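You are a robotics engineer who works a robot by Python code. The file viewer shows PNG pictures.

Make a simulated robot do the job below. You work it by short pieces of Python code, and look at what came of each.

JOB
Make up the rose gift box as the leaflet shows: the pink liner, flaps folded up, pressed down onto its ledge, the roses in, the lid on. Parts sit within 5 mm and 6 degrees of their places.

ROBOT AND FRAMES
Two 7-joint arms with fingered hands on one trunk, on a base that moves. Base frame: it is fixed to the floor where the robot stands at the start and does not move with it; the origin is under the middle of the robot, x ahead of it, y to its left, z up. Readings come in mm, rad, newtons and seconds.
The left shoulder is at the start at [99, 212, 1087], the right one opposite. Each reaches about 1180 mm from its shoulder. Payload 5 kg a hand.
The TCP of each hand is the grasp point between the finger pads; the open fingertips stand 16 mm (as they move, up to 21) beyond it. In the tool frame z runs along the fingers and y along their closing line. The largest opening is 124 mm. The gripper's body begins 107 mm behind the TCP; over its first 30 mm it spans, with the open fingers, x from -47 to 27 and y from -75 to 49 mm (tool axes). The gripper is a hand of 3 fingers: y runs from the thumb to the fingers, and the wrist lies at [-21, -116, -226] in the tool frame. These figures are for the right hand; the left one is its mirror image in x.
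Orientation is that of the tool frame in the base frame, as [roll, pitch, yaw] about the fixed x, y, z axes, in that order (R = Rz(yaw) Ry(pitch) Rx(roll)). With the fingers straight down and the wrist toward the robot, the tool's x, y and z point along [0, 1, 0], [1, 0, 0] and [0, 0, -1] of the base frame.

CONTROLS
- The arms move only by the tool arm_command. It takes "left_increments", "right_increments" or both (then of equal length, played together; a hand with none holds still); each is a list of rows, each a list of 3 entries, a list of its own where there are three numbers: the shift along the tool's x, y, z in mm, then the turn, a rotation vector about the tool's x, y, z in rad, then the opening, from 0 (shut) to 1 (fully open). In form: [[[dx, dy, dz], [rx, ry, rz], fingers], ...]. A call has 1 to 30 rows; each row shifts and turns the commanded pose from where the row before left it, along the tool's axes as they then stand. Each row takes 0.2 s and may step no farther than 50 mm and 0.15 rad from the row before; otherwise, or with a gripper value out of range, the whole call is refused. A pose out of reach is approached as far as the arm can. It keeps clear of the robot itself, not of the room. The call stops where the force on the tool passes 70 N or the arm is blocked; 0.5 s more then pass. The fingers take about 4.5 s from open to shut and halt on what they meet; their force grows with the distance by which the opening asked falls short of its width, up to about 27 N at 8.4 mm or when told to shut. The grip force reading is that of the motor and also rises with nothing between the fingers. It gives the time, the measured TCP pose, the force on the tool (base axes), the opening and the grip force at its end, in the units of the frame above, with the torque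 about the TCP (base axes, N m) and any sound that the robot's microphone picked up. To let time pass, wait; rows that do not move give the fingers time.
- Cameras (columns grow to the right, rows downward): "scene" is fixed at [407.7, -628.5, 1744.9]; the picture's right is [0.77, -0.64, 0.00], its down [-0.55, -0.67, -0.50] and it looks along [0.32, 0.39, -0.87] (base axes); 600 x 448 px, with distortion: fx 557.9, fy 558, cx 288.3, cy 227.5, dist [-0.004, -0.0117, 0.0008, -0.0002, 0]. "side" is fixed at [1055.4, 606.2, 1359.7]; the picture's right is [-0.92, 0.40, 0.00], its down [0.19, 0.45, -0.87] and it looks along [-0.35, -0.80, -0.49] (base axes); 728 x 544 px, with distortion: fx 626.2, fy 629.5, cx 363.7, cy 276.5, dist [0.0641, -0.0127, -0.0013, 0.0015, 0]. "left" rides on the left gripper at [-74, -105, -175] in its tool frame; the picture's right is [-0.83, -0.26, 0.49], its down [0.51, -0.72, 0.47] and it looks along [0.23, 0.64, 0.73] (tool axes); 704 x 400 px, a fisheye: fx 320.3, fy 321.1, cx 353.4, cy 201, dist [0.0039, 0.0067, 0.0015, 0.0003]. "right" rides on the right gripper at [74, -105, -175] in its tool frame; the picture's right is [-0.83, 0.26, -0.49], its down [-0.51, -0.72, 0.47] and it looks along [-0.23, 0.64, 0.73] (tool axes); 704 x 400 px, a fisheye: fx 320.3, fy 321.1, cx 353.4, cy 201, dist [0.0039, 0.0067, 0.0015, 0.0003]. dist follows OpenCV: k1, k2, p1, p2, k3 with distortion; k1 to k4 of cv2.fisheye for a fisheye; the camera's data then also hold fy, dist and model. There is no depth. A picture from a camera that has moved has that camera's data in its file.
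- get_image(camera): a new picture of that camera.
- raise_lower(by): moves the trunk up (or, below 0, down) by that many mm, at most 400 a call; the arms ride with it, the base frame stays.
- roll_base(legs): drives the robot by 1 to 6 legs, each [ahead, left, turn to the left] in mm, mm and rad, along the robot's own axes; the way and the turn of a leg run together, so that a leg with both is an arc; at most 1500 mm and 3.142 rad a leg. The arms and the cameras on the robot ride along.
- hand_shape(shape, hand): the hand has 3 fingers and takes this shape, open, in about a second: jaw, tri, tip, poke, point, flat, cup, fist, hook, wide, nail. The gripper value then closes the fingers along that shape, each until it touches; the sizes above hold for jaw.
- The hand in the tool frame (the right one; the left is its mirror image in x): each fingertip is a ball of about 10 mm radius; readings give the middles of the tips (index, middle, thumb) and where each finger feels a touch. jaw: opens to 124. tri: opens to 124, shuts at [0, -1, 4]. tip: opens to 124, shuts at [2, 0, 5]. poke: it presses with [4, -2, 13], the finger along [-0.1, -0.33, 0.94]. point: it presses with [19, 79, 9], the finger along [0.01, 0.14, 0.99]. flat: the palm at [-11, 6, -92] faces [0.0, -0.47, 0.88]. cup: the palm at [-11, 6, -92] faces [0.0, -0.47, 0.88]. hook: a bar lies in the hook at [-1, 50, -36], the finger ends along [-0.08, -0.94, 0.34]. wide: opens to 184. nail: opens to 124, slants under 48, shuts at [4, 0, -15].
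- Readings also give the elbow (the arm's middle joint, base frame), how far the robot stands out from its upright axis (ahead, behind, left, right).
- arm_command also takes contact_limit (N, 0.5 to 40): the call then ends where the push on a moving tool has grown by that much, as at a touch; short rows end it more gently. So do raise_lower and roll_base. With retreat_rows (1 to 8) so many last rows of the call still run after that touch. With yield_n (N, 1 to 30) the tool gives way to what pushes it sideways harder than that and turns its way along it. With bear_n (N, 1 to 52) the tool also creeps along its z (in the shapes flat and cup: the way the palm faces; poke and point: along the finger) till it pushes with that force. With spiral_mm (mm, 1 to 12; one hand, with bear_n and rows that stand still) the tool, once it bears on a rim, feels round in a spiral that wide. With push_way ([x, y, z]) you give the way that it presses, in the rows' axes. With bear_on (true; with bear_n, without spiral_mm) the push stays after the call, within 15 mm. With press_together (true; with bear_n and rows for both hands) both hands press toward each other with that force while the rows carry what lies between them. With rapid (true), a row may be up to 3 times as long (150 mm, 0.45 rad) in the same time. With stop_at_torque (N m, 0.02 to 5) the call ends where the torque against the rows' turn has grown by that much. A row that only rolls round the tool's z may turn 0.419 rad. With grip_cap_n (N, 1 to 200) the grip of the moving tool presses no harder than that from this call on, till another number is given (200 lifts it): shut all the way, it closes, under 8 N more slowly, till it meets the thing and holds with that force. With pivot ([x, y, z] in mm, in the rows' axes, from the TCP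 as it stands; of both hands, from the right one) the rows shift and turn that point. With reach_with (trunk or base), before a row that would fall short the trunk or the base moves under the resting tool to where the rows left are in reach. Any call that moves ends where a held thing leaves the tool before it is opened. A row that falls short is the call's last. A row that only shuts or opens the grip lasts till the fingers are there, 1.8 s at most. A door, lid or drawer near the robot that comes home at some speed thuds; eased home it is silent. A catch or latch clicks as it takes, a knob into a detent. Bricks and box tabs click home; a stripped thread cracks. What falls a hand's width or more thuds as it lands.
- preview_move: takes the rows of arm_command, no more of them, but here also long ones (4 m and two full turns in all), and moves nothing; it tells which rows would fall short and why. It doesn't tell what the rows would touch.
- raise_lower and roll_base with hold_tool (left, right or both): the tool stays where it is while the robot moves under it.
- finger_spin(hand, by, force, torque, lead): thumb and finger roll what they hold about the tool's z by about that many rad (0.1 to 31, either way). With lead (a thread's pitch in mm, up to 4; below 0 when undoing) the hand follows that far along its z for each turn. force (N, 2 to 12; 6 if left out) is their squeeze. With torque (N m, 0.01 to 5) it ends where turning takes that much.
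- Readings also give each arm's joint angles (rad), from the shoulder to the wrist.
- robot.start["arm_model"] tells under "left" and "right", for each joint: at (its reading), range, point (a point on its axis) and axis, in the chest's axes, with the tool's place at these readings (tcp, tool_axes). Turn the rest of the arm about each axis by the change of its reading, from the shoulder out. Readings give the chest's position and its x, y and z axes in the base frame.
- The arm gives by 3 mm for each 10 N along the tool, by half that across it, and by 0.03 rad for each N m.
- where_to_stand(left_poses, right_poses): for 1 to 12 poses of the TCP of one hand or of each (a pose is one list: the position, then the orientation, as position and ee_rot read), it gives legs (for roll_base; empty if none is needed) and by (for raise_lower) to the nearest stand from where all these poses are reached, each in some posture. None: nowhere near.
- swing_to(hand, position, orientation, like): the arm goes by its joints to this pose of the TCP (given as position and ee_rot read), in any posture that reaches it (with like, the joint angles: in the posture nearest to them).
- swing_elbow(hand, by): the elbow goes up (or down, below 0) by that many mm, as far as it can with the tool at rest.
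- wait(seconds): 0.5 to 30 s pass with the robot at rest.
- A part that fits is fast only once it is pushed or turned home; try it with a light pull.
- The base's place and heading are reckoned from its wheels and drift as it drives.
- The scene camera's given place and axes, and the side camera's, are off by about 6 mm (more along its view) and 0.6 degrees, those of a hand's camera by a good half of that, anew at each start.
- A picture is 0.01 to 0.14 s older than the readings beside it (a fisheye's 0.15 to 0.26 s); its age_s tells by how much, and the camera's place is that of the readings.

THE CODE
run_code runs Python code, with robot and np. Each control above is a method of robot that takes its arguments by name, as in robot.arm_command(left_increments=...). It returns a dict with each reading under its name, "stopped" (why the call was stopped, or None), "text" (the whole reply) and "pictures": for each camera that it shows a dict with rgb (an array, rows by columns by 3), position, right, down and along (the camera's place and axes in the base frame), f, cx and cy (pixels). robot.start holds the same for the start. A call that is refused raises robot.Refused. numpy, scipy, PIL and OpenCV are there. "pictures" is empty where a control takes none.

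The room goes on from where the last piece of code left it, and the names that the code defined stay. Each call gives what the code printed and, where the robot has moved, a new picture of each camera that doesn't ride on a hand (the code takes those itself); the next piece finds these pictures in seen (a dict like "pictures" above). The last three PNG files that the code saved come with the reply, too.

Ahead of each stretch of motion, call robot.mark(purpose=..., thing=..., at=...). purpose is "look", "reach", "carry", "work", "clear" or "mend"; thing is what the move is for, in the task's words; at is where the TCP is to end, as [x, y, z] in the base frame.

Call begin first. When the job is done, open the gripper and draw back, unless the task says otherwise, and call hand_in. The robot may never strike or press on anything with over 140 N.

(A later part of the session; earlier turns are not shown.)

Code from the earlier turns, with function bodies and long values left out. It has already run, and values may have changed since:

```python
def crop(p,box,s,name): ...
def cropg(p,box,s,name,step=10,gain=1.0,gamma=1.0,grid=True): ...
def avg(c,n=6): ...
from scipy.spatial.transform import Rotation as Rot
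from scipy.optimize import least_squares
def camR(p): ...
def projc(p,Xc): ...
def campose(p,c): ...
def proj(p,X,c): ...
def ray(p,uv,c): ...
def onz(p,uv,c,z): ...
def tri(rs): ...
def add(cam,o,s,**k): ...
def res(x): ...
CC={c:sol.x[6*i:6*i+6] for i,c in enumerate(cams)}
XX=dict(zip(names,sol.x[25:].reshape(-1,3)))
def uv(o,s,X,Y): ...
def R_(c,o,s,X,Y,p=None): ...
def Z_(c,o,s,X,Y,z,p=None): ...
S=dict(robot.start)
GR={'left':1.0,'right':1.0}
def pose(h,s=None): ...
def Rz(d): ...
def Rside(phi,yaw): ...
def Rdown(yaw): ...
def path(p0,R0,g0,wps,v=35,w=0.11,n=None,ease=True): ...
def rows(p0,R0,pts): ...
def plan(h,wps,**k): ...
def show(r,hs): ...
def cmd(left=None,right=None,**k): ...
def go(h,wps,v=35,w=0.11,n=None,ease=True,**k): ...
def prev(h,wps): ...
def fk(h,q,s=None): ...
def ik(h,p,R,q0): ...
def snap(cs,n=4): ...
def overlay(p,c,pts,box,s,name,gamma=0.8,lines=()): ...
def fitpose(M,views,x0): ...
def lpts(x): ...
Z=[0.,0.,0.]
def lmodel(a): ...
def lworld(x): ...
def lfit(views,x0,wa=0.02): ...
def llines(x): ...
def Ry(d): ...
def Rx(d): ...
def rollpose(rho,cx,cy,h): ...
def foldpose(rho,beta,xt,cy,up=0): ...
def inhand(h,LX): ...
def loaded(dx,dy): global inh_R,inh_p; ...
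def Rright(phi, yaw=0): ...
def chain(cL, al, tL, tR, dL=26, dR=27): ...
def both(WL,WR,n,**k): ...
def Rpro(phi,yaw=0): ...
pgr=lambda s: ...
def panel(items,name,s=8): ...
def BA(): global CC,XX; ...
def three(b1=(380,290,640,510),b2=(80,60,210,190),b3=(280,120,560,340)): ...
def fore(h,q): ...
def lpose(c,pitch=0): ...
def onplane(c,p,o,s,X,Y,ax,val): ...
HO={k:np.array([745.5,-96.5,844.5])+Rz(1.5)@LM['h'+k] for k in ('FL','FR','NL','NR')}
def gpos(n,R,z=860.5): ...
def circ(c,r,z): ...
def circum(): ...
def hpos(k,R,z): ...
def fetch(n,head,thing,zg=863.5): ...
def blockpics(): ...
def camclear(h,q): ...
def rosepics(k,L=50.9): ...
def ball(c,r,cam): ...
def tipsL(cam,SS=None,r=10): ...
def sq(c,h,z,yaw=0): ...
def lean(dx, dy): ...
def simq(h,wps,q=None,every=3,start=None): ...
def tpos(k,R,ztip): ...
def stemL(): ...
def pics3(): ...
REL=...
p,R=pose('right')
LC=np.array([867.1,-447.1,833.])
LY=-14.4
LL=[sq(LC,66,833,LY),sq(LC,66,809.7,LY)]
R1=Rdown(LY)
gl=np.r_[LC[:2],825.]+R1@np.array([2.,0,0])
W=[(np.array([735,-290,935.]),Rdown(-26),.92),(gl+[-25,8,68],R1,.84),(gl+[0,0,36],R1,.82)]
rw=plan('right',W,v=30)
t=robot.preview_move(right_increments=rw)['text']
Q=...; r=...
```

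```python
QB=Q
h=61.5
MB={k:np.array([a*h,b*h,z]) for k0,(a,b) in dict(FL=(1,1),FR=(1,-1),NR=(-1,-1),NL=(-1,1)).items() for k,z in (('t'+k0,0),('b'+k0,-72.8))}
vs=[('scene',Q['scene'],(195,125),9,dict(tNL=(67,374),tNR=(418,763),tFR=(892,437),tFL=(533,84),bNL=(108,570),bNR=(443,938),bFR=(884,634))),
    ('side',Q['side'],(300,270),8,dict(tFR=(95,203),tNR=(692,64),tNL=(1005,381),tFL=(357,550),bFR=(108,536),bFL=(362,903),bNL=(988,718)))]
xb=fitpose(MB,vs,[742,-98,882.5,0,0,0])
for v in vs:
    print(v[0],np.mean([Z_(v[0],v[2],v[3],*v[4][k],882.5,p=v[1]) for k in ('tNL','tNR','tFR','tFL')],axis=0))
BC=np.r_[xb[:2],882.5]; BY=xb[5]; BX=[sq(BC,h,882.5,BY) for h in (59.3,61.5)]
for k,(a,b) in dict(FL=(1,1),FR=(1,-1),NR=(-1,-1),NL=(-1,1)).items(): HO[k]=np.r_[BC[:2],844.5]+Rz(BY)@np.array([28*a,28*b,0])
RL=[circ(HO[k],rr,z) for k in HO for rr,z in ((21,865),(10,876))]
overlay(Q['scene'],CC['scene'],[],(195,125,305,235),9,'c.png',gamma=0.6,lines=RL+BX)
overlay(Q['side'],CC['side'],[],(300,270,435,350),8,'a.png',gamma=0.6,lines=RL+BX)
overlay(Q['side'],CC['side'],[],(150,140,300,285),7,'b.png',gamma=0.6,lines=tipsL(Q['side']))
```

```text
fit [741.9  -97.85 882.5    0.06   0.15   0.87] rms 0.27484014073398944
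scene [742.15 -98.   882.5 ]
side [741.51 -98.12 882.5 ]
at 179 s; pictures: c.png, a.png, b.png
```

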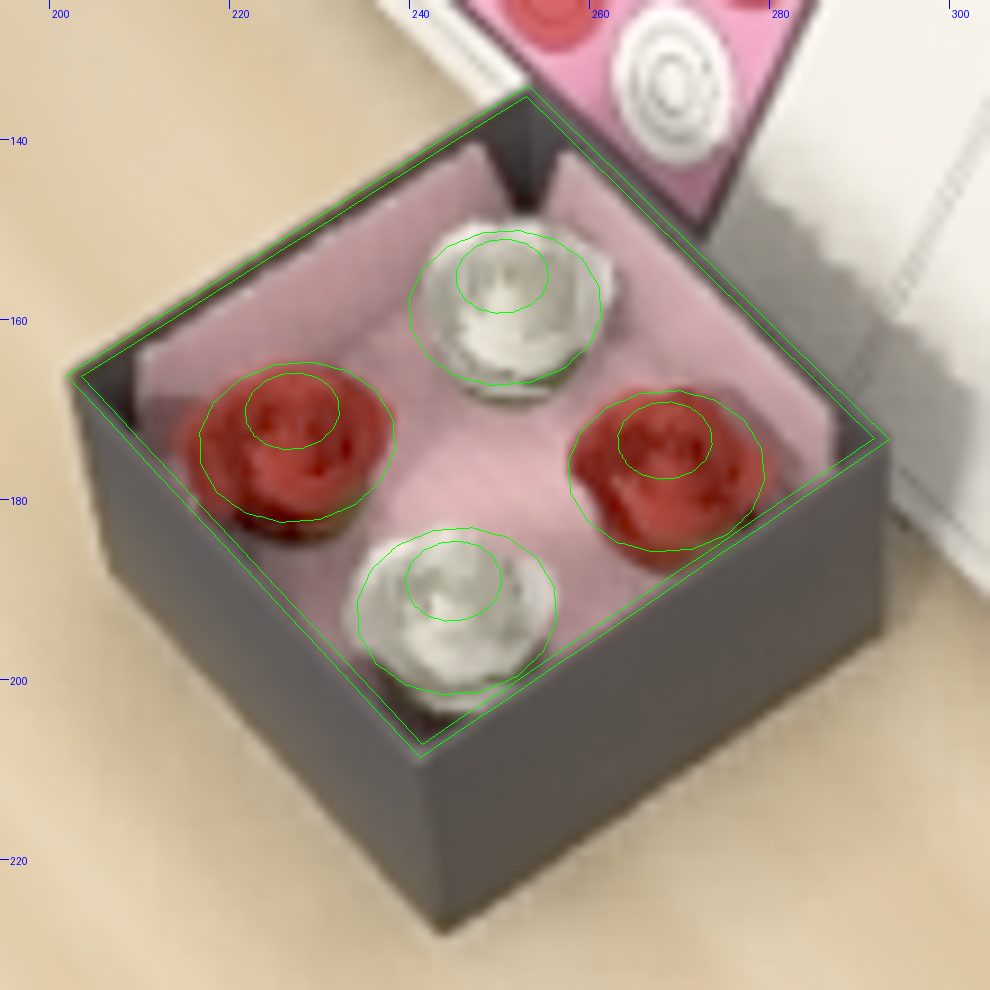

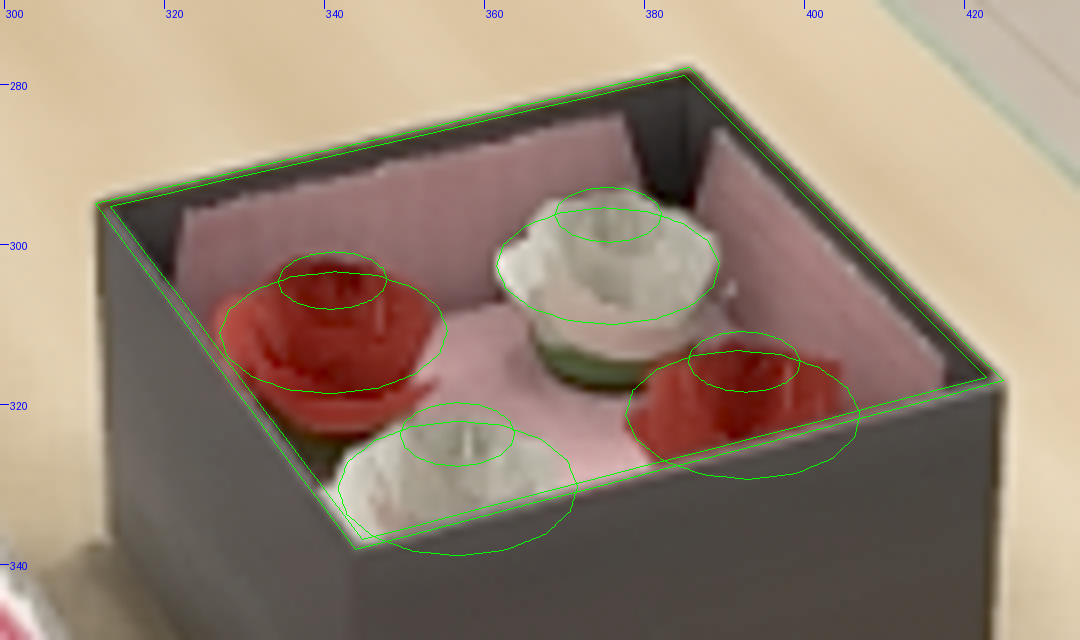

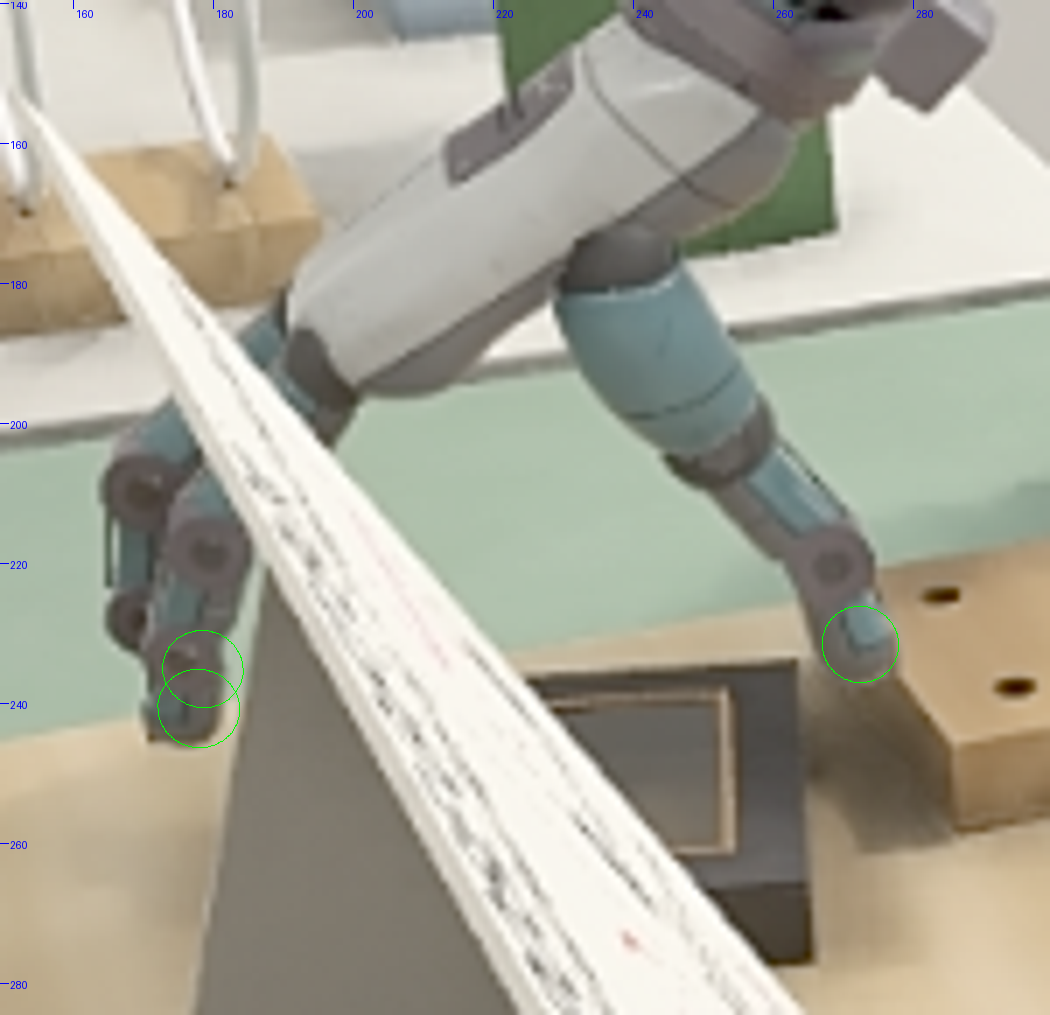

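```python
gl=np.r_[LC[:2],827.3]+R1@np.array([-0.5,-0.5,0])
r=go('right',[(gl+[0,0,14],R1,.82),(gl,R1,.80)],v=9,contact_limit=4)
if r['stopped'] is None:
    r=cmd(right=[[Z,Z,0.6],[Z,Z,0.6]],grip_cap_n=12)
Q=snap(['side','scene','right'],n=6)
overlay(Q['right'],CC['right'],[],(190,100,470,400),3.6,'b.png',gamma=0.6,lines=LL+tipsL(Q['right']))
overlay(Q['side'],CC['side'],[],(150,180,300,295),7,'a.png',gamma=0.6,lines=tipsL(Q['side']))
```

```text
t 181.0 stopped: None
  right {'position': [869.0, -444.8, 827.7], 'ee_rot': [-3.141, -0.001, 1.316], 'force': [-0.3, 0.0, -0.4], 'moment': [-0.03, 0.01, 0.0], 'opening': 148.2, 'grasp_force': 0.1, 'shape': 'wide', 'fingertips': [[8.2, 82.6, -3.0], [-16.5, 83.1, -2.7], [0.0, -83.9, -5.2]], 'joint angles': [2.423, 1.068, -1.957, 1.602, 1.143, -0.951, 0.979], 'elbow': [352.9, -613.9, 1134.9]}
  right joints allow a turn about the tool's z of [2.793, -2.618]
t 182.3 stopped: None
  right {'position': [868.9, -445.0, 828.4], 'ee_rot': [-3.139, -0.001, 1.316], 'force': [0.8, -0.6, 2.1], 'mean force': [0.12, -0.03, 0.77], 'moment': [0.02, 0.08, -0.06], 'opening': 130.2, 'grasp_force': 11.8, 'shape': 'wide', 'fingertips': [[8.1, 75.3, 2.3], [-15.7, 74.2, 3.3], [0.4, -76.0, 0.0]], 'touch': [[8.4, 67.6, -4.4], [-15.0, 66.9, 3.0], [1.4, -67.3, -3.5]], 'joint angles': [2.424, 1.068, -1.957, 1.602, 1.147, -0.953, 0.976], 'elbow': [352.9, -613.9, 1134.9]}
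  right joints allow a turn about the tool's z of [2.793, -2.618]
at 182 s; pictures: scene, side, b.png, a.png
```

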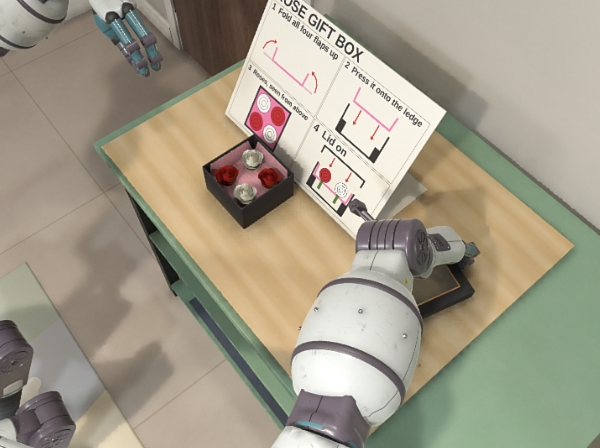

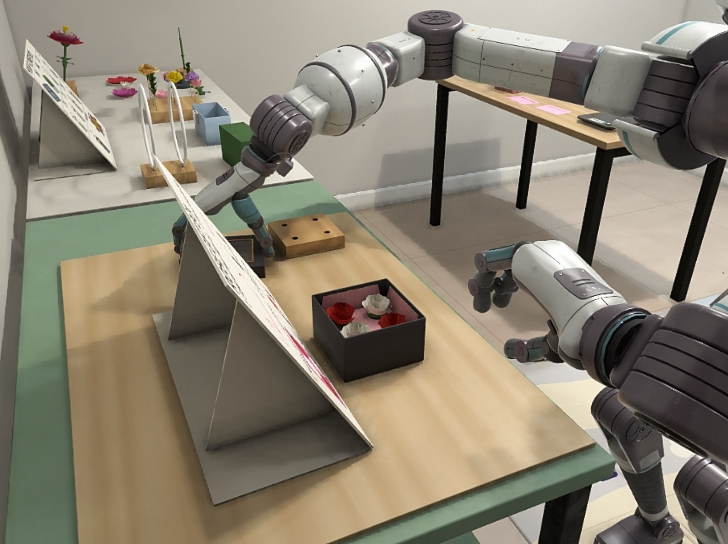

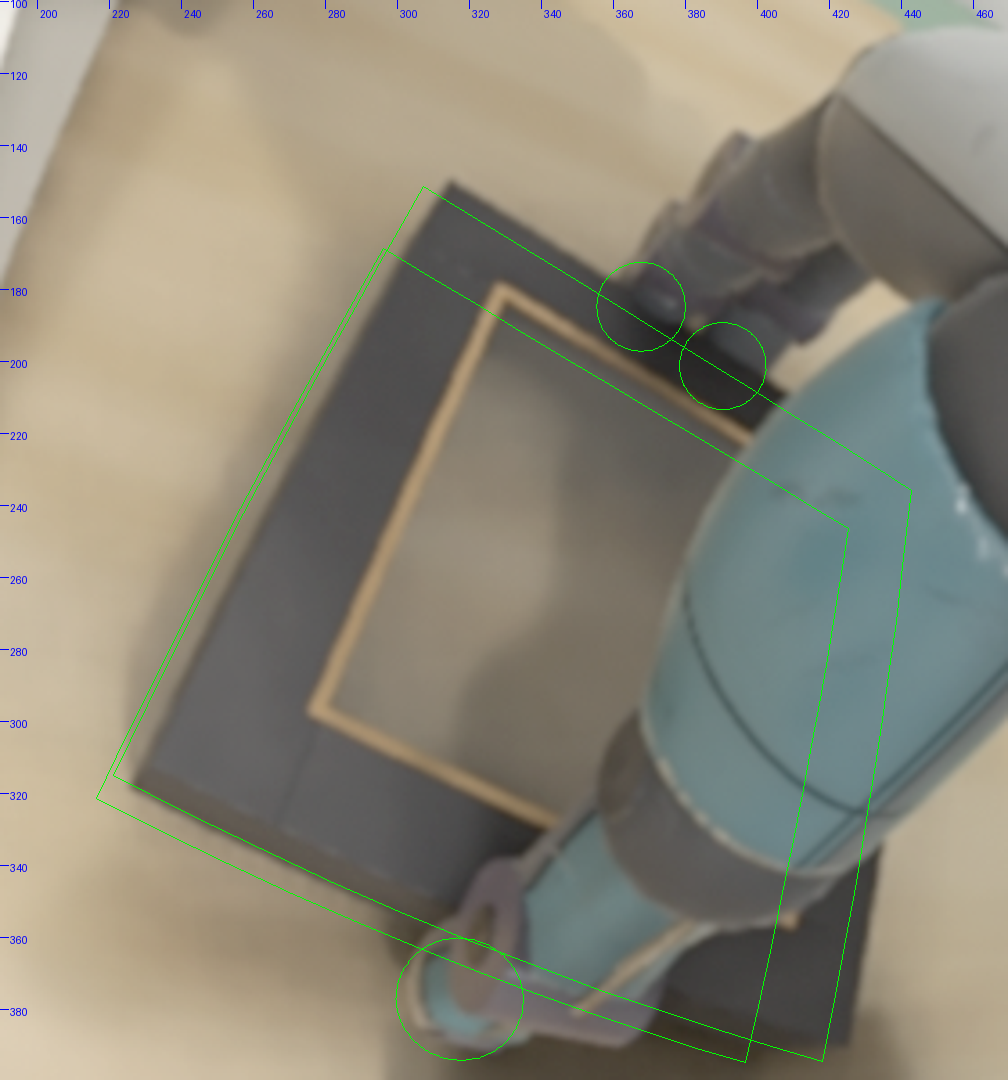

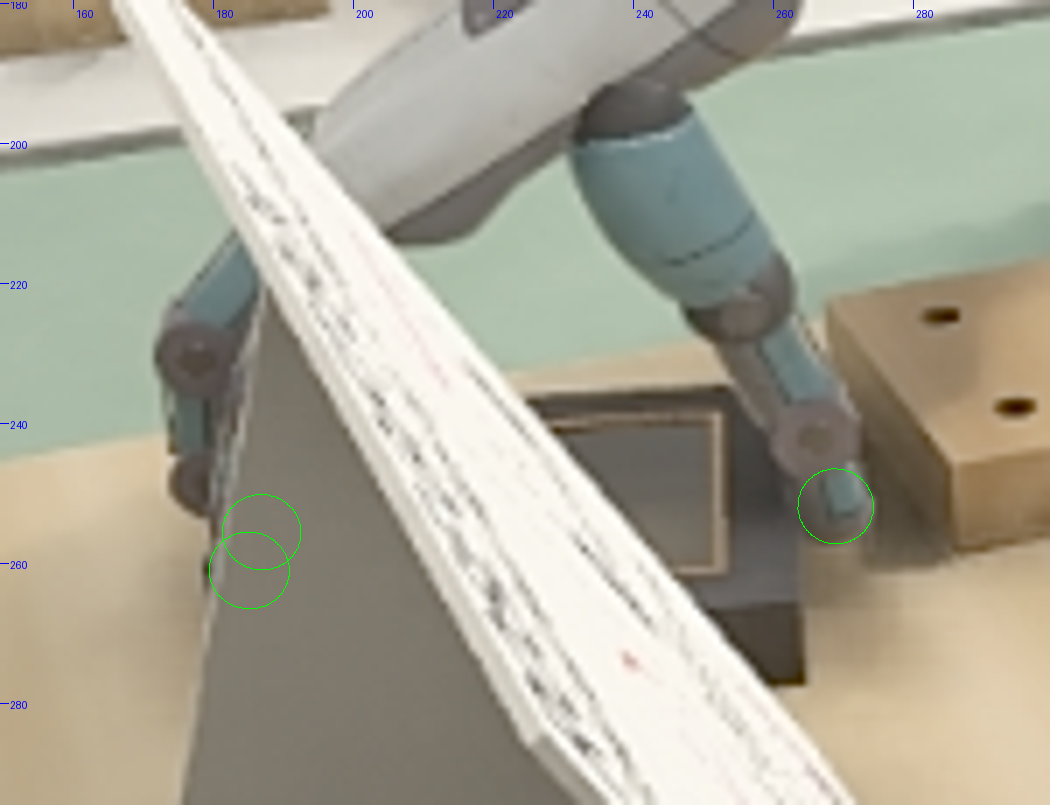

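```python
QG=Q
p,R=pose('right')
robot.mark(purpose='carry',thing='lid',at=[float(BC[0]),float(BC[1]+5),881.0])
r=go('right',[(p+[0,0,12],R,.6),(p+[-6,1,36],R,.6)],v=10)
Q=snap(['side','scene','right'],n=6)
overlay(Q['right'],CC['right'],[],(190,100,470,400),3.6,'b.png',gamma=0.6,lines=tipsL(Q['right']))
overlay(Q['side'],CC['side'],[],(150,180,300,295),7,'a.png',gamma=0.6,lines=tipsL(Q['side']))
```

```text
t 183.9 stopped: None
  right {'position': [862.3, -445.8, 863.5], 'ee_rot': [-3.141, -0.001, 1.316], 'force': [0.2, 0.6, -1.5], 'moment': [0.04, -0.01, 0.01], 'opening': 129.9, 'grasp_force': 11.9, 'shape': 'wide', 'fingertips': [[9.4, 75.1, 2.2], [-15.7, 74.2, 3.3], [0.8, -75.1, 1.6]], 'touch': [[8.7, 67.2, -4.3], [-14.4, 67.4, 2.8], [1.0, -67.8, -3.0]], 'joint angles': [2.484, 1.086, -1.958, 1.63, 1.178, -0.998, 0.955], 'elbow': [344.5, -620.8, 1146.0]}
  right joints allow a turn about the tool's z of [2.793, -2.618]
at 184 s; pictures: scene, side, b.png, a.png
```

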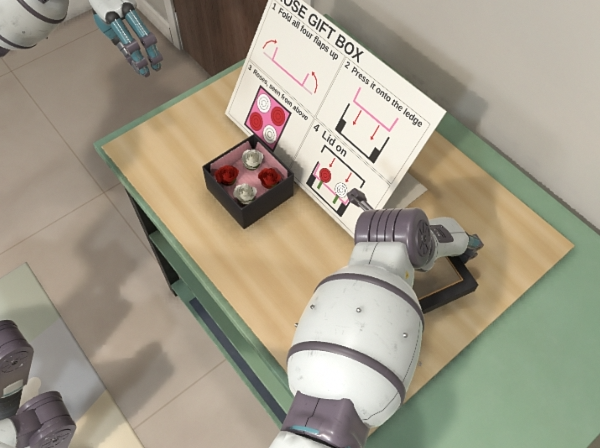

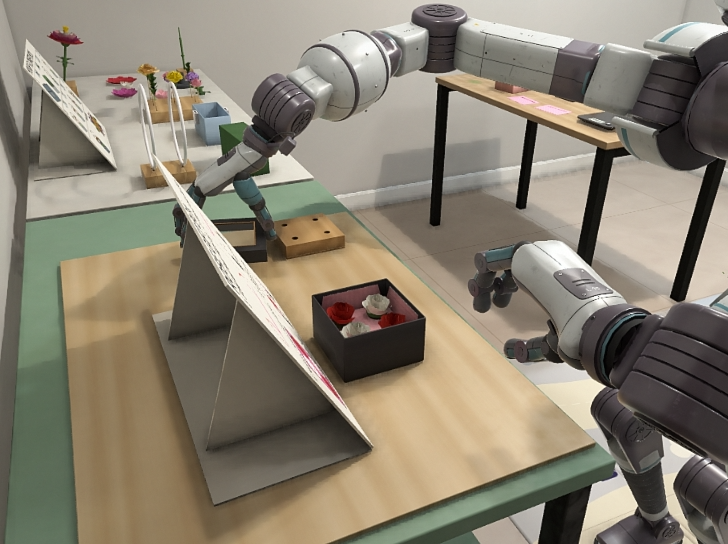

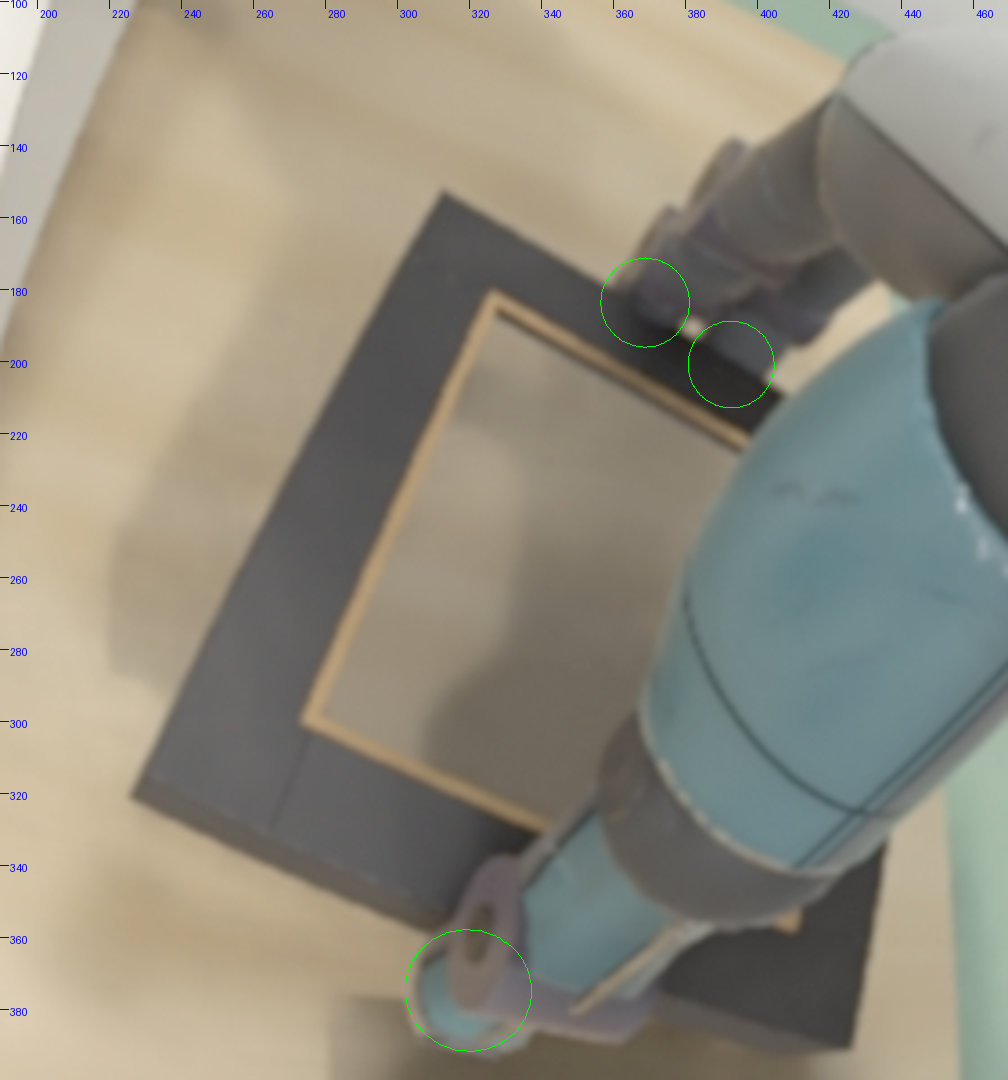

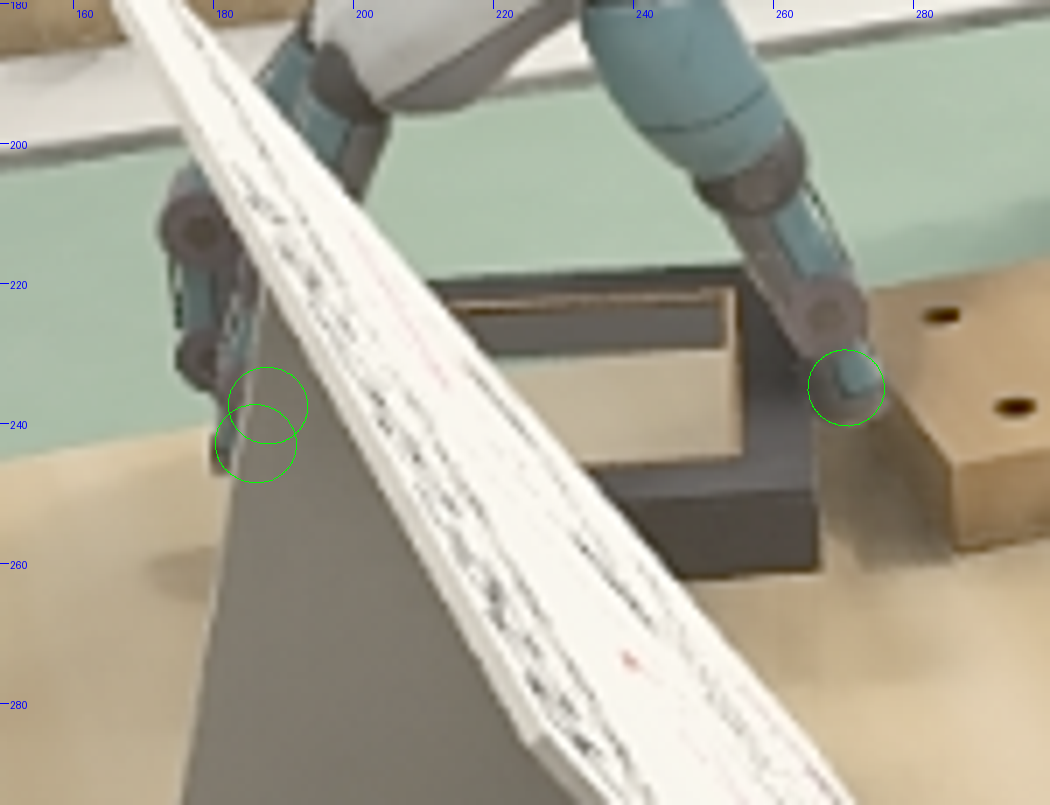

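```python
QH=Q
p,R=pose('right'); R2=Rdown(BY)
lo=np.array([-6.,0,-3.5])   # lid top centre in the tool frame
tp=np.r_[BC[:2],882.5+23.3+14]-R2@lo
W=[(np.array([800,-425,900.]),Rdown(-11),.6),(np.array([752,-330,922.]),Rdown(-5),.6),(tp+[0,-40,7],R2,.6),(tp,R2,.6)]
rw=plan('right',W,v=24)+[[[0,0,.5],Z,.6]]; print(len(rw),tp)
r=cmd(right=rw)
Q=snap(['side','scene','right','left'],n=8)
cropg(Q['right'],(190,100,470,400),3.6,'b.png',gamma=0.6,grid=False,step=20)
cropg(Q['side'],(295,235,440,390),7,'a.png',gamma=0.55,grid=False)
cropg(Q['scene'],(190,110,310,235),8,'c.png',gamma=0.55,grid=False)
```

```text
23 [741.81 -91.85 916.3 ]
t 189.0 stopped: None
  right {'position': [740.3, -90.5, 915.1], 'ee_rot': [-3.142, 0.008, 1.59], 'force': [-0.4, 0.4, -0.5], 'moment': [0.01, 0.01, 0.01], 'opening': 128.6, 'grasp_force': 12.2, 'shape': 'wide', 'fingertips': [[8.5, 75.0, 2.2], [-14.8, 73.2, 3.7], [0.7, -77.8, 0.1]], 'touch': [[8.8, 66.2, -2.9], [-14.7, 65.8, 4.2], [1.2, -67.9, -3.1]], 'joint angles': [2.552, 0.756, -1.876, 2.054, 1.122, -1.232, 1.389], 'elbow': [449.1, -515.4, 1208.1]}
  right joints allow a turn about the tool's z of [1.92, -4.014]
at 189 s; pictures: scene, side, b.png, a.png, c.png
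```

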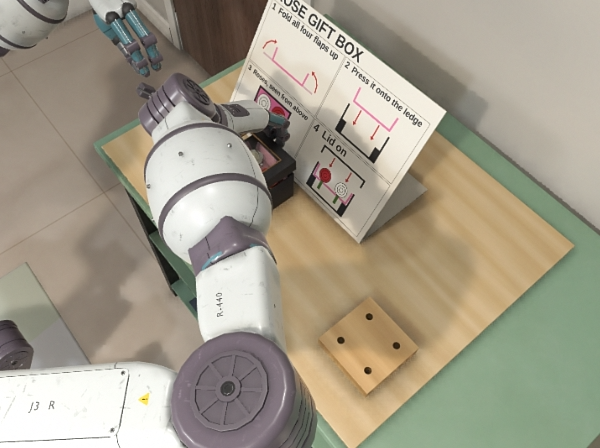

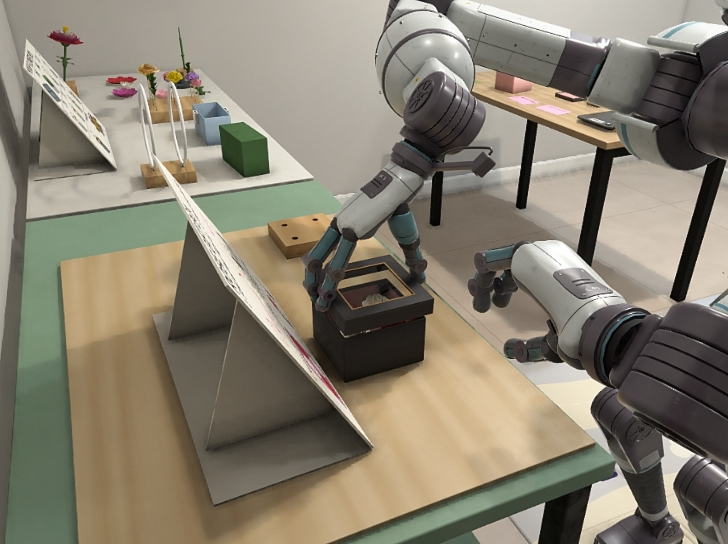

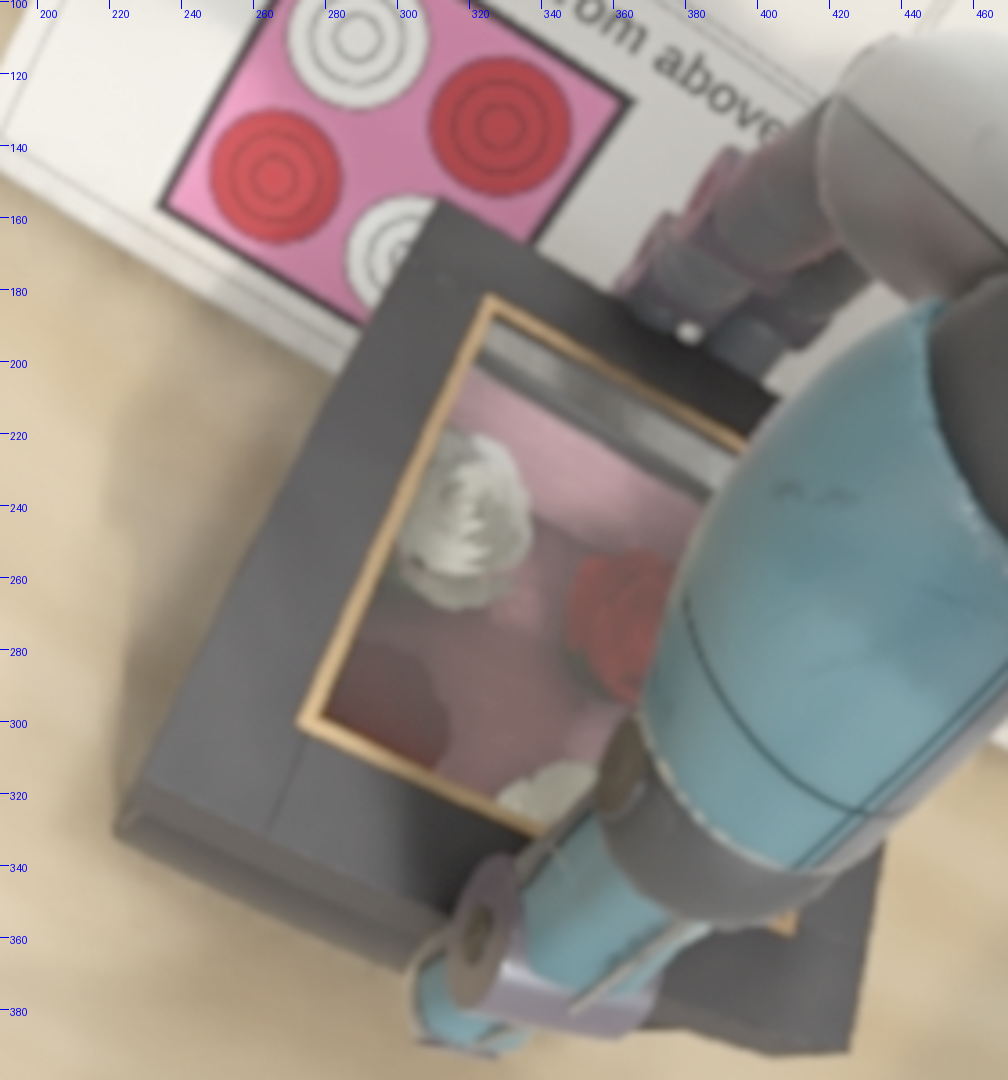

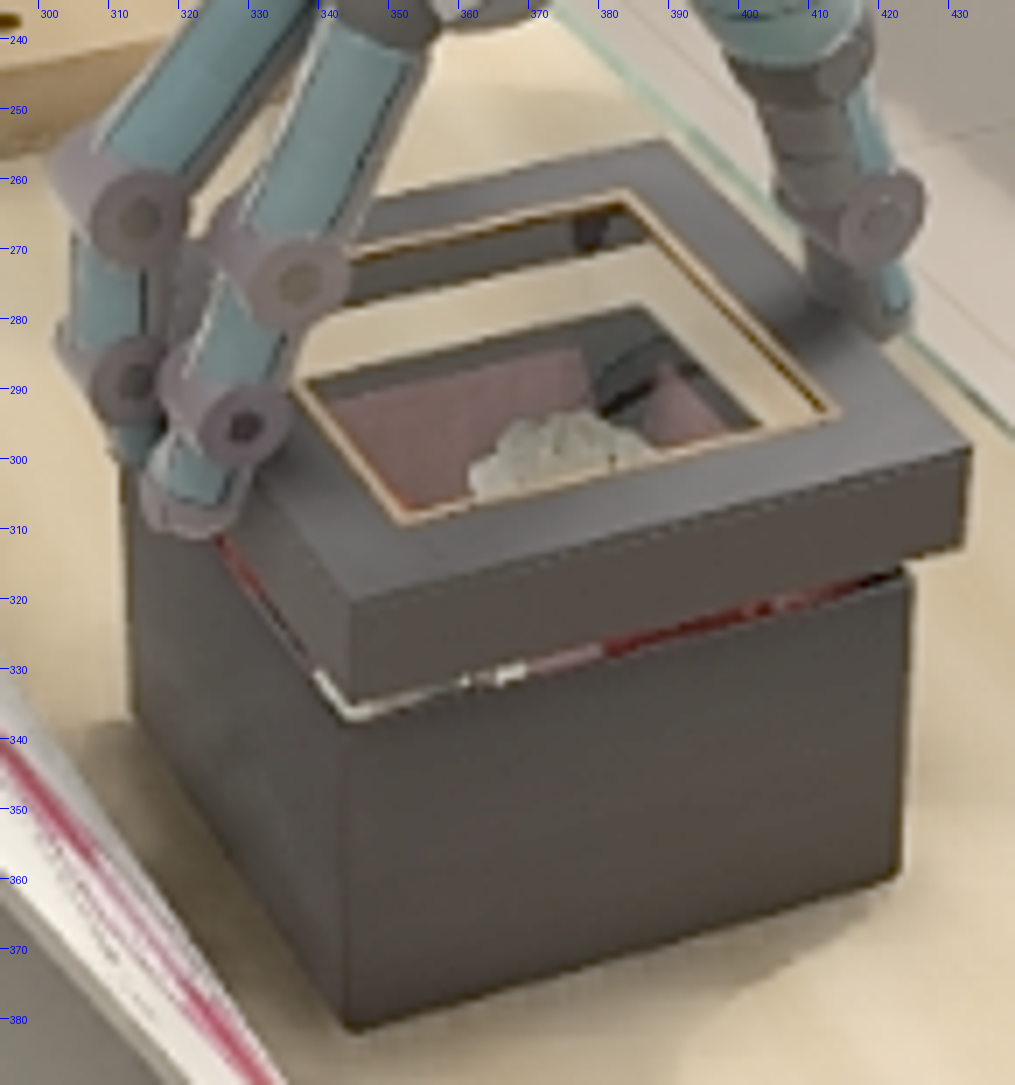

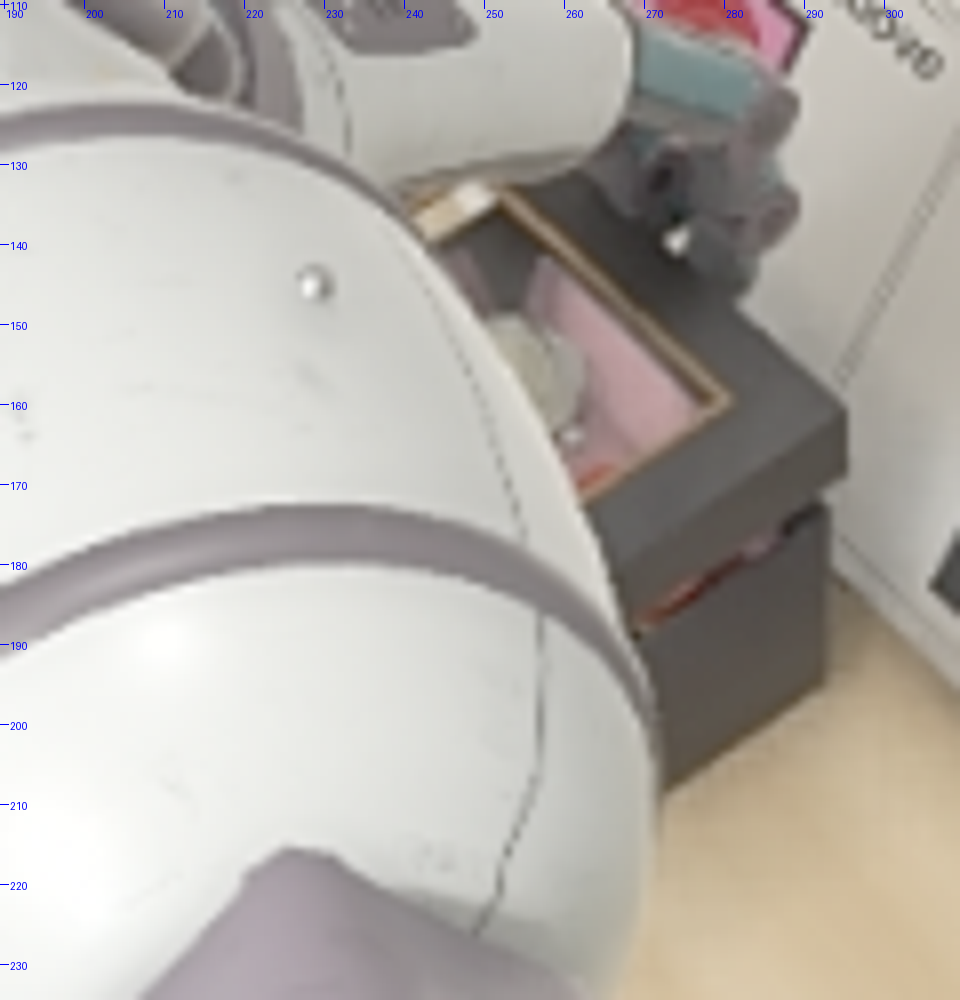

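```python
CN=dict(FL=(1,1),FR=(1,-1),NR=(-1,-1),NL=(-1,1))
def ML(a=65.5,hh=23.3,gq=45.5):
    M={}
    for k,(u,v) in CN.items(): M['t'+k]=np.array([u*a,v*a,0]); M['b'+k]=np.array([u*a,v*a,-hh]); M['g'+k]=np.array([u*gq,v*gq,0.3])
    return M
vl=[('side',Q['side'],(295,235),7,dict(tNR=(665,138),tNL=(974,445),tFL=(351,600),bFL=(351,708),bNL=(965,548),gNR=(623,194),gNL=(834,411),gFL=(403,518))),
    ('scene',Q['scene'],(190,110),8,dict(tFR=(849,410),bFR=(848,477),gFR=(727,401),gFL=(493,186)))]
def res(x,views):
    M=ML(*x[6:]); R=Rot.from_euler('xyz',x[3:6],degrees=True).as_matrix(); r=[]
    for c,p,o,s,d in views: r+=list((proj(p,np.array([x[:3]+R@M[k] for k in d]),CC[c])-np.array([uv(o,s,*d[k]) for k in d])).ravel())
    return np.array(r)
s=least_squares(res,[742,-98,918,0,0,0,65.5,23.3,45.5],args=(vl,),loss='soft_l1'); xl=s.x; print(xl,np.round(s.fun,1))
def lidL(x):
    M=ML(*x[6:]); R=Rot.from_euler('xyz',x[3:6],degrees=True).as_matrix()
    return [[x[:3]+R@M[t+k] for k in ('FL','FR','NR','NL','FL')] for t in 'tbg']
overlay(Q['side'],CC['side'],[],(295,235,440,390),7,'a.png',gamma=0.55,lines=lidL(xl))
overlay(Q['scene'],CC['scene'],[],(220,110,310,215),10,'c.png',gamma=0.55,lines=lidL(xl)+BX[1:])
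overlay(Q['left'],CC['left'],[],(320,195,450,315),8,'b.png',gamma=0.55,lines=lidL(xl)+BX[1:])
```

```text
[738.97 -96.27 918.13  -2.84  -0.21   1.31  66.42  24.37  46.36] [-0.2 -0.4 -0.2 -0.  -0.1  0.1 -0.2 -0.1 -0.3 -0.  -0.   0.1 -0.1  0.4  0.3  0.  -0.   0.3  0.3  0.2 -0.3  0.5 -2.2 -1.3]
at 189 s; pictures: a.png, c.png, b.png
```

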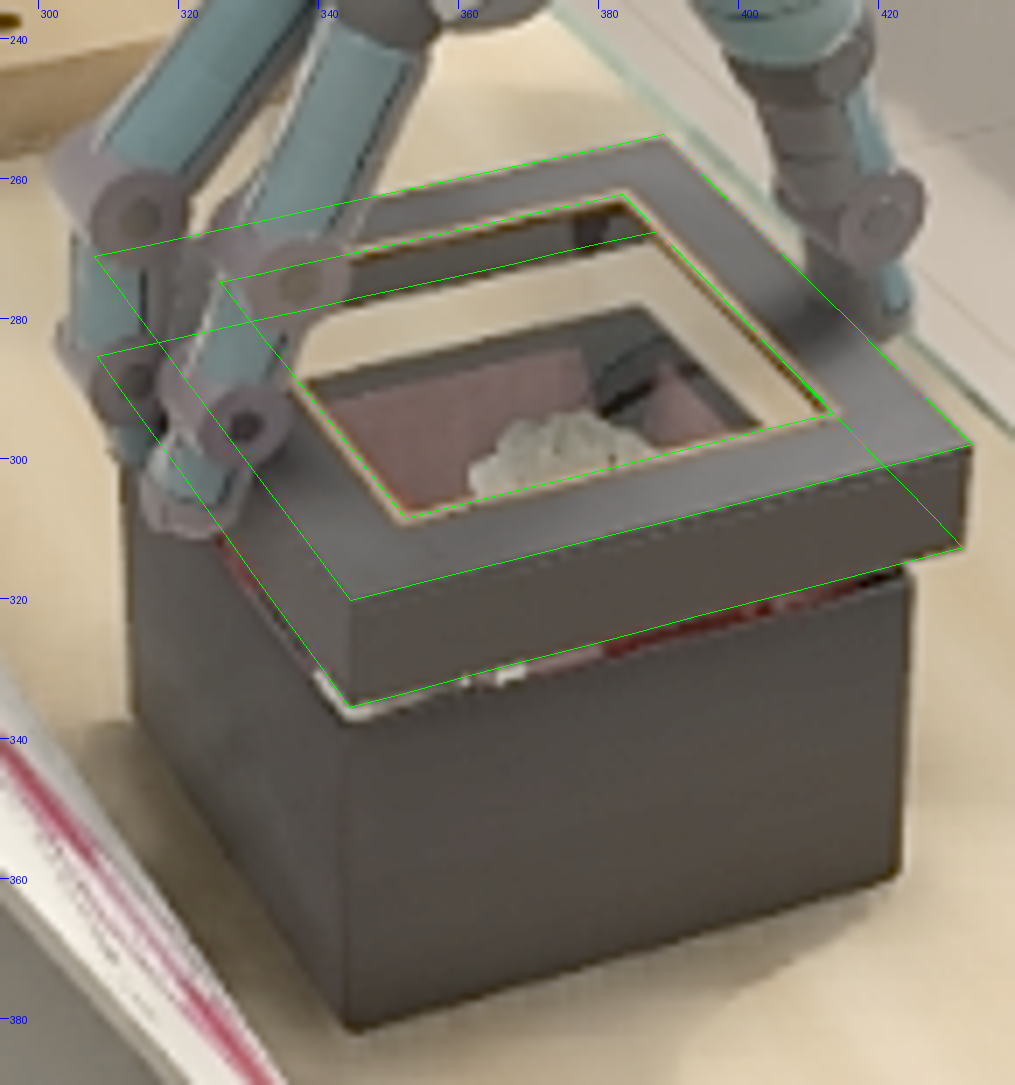

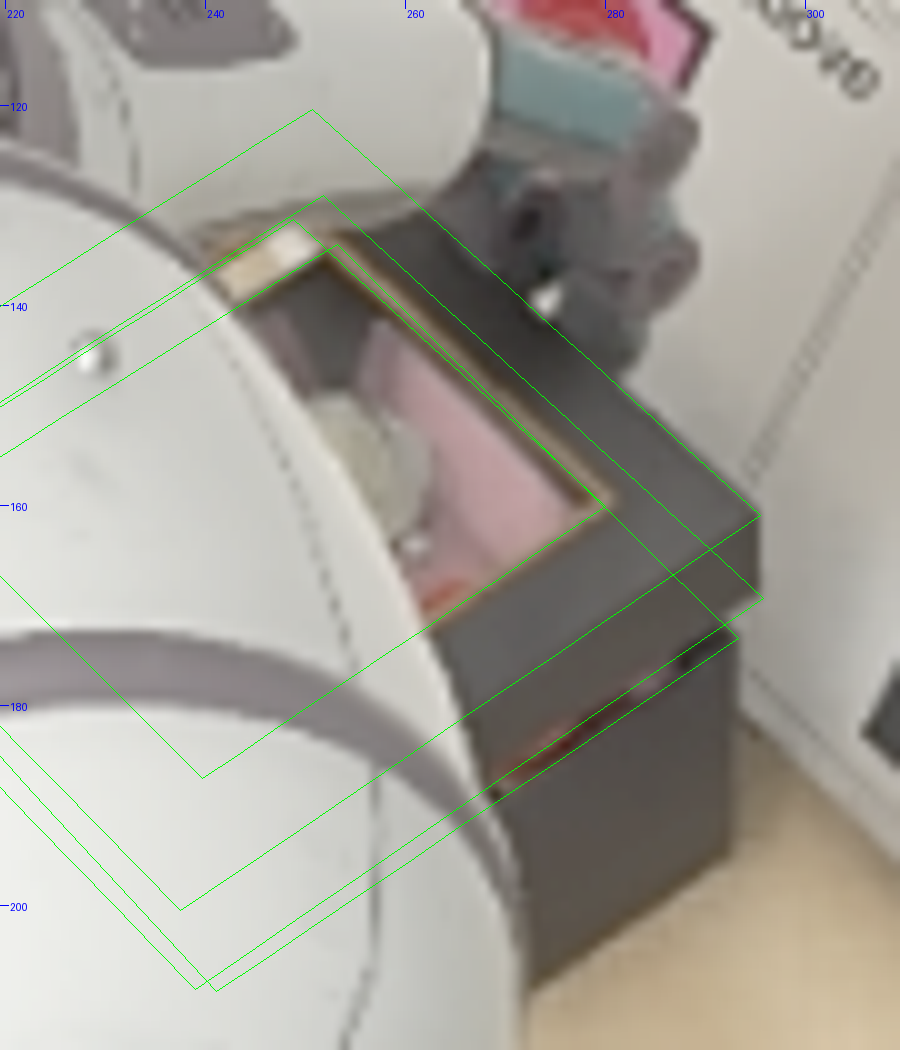

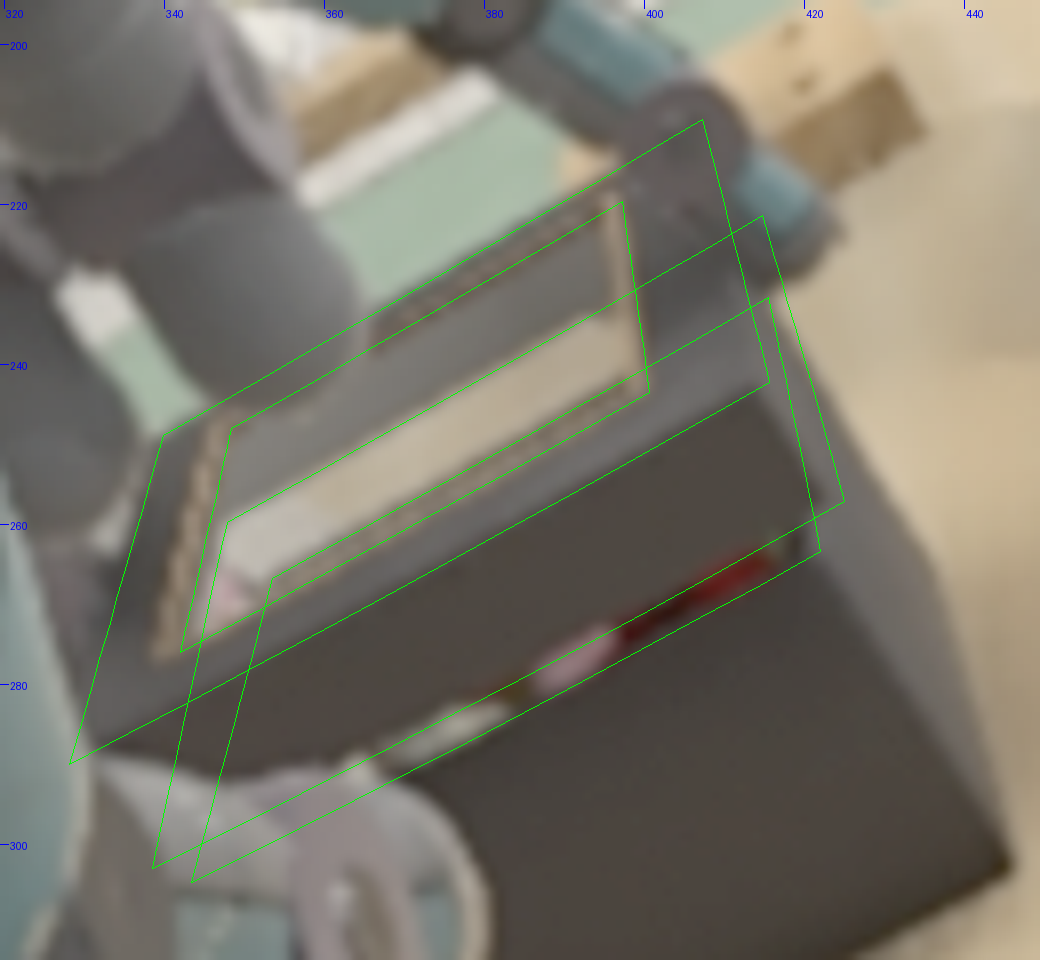

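```python
p,R=pose('right'); c0=np.array([739.7,-96.3,918.1]); lo=R.T@(c0-p)
c1=np.r_[BC[:2],910.3]
pts=[]
for a,b in ((.35,.15),(.75,.45),(1,.75),(1,.95),(1,1)):
    R3=Rot.from_rotvec(np.radians([2.8*a,0.2*a,0])).as_matrix()@R
    c=np.r_[c0[:2]+a*(c1-c0)[:2],c0[2]+b*(c1-c0)[2]]; pts.append((c-R3@lo,R3,.6))
r=cmd(right=rows(p,R,pts),contact_limit=3)
Q=snap(['side','scene','right','left'],n=8)
xl=np.r_[c1,0,0,BY,xl[6:]]
overlay(Q['side'],CC['side'],[],(295,235,440,390),7,'a.png',gamma=0.55,lines=lidL(xl))
overlay(Q['scene'],CC['scene'],[],(220,110,310,215),10,'c.png',gamma=0.55,lines=lidL(xl))
BXB=[[np.r_[q[:2],882.5],np.r_[q[:2],809.7]] for q in BX[1][:4]]
overlay(Q['left'],CC['left'],[],(320,195,450,315),8,'b.png',gamma=0.55,lines=lidL(xl)+BXB)
```

```text
t 190.4 stopped: None
  right {'position': [742.1, -92.5, 905.9], 'ee_rot': [-3.141, -0.048, 1.592], 'force': [0.3, -0.3, -0.9], 'moment': [0.0, 0.01, -0.01], 'opening': 128.1, 'grasp_force': 11.4, 'shape': 'wide', 'fingertips': [[8.0, 74.2, 2.7], [-14.8, 73.2, 3.7], [0.5, -77.1, 0.3]], 'touch': [[10.0, 64.9, -3.0], [-15.9, 65.7, 3.9], [0.7, -68.2, -3.0]], 'joint angles': [2.524, 0.785, -1.866, 2.058, 1.114, -1.187, 1.396], 'elbow': [446.2, -521.8, 1194.8]}
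  right joints allow a turn about the tool's z of [1.92, -4.014]
at 190 s; pictures: scene, side, a.png, c.png, b.png
```

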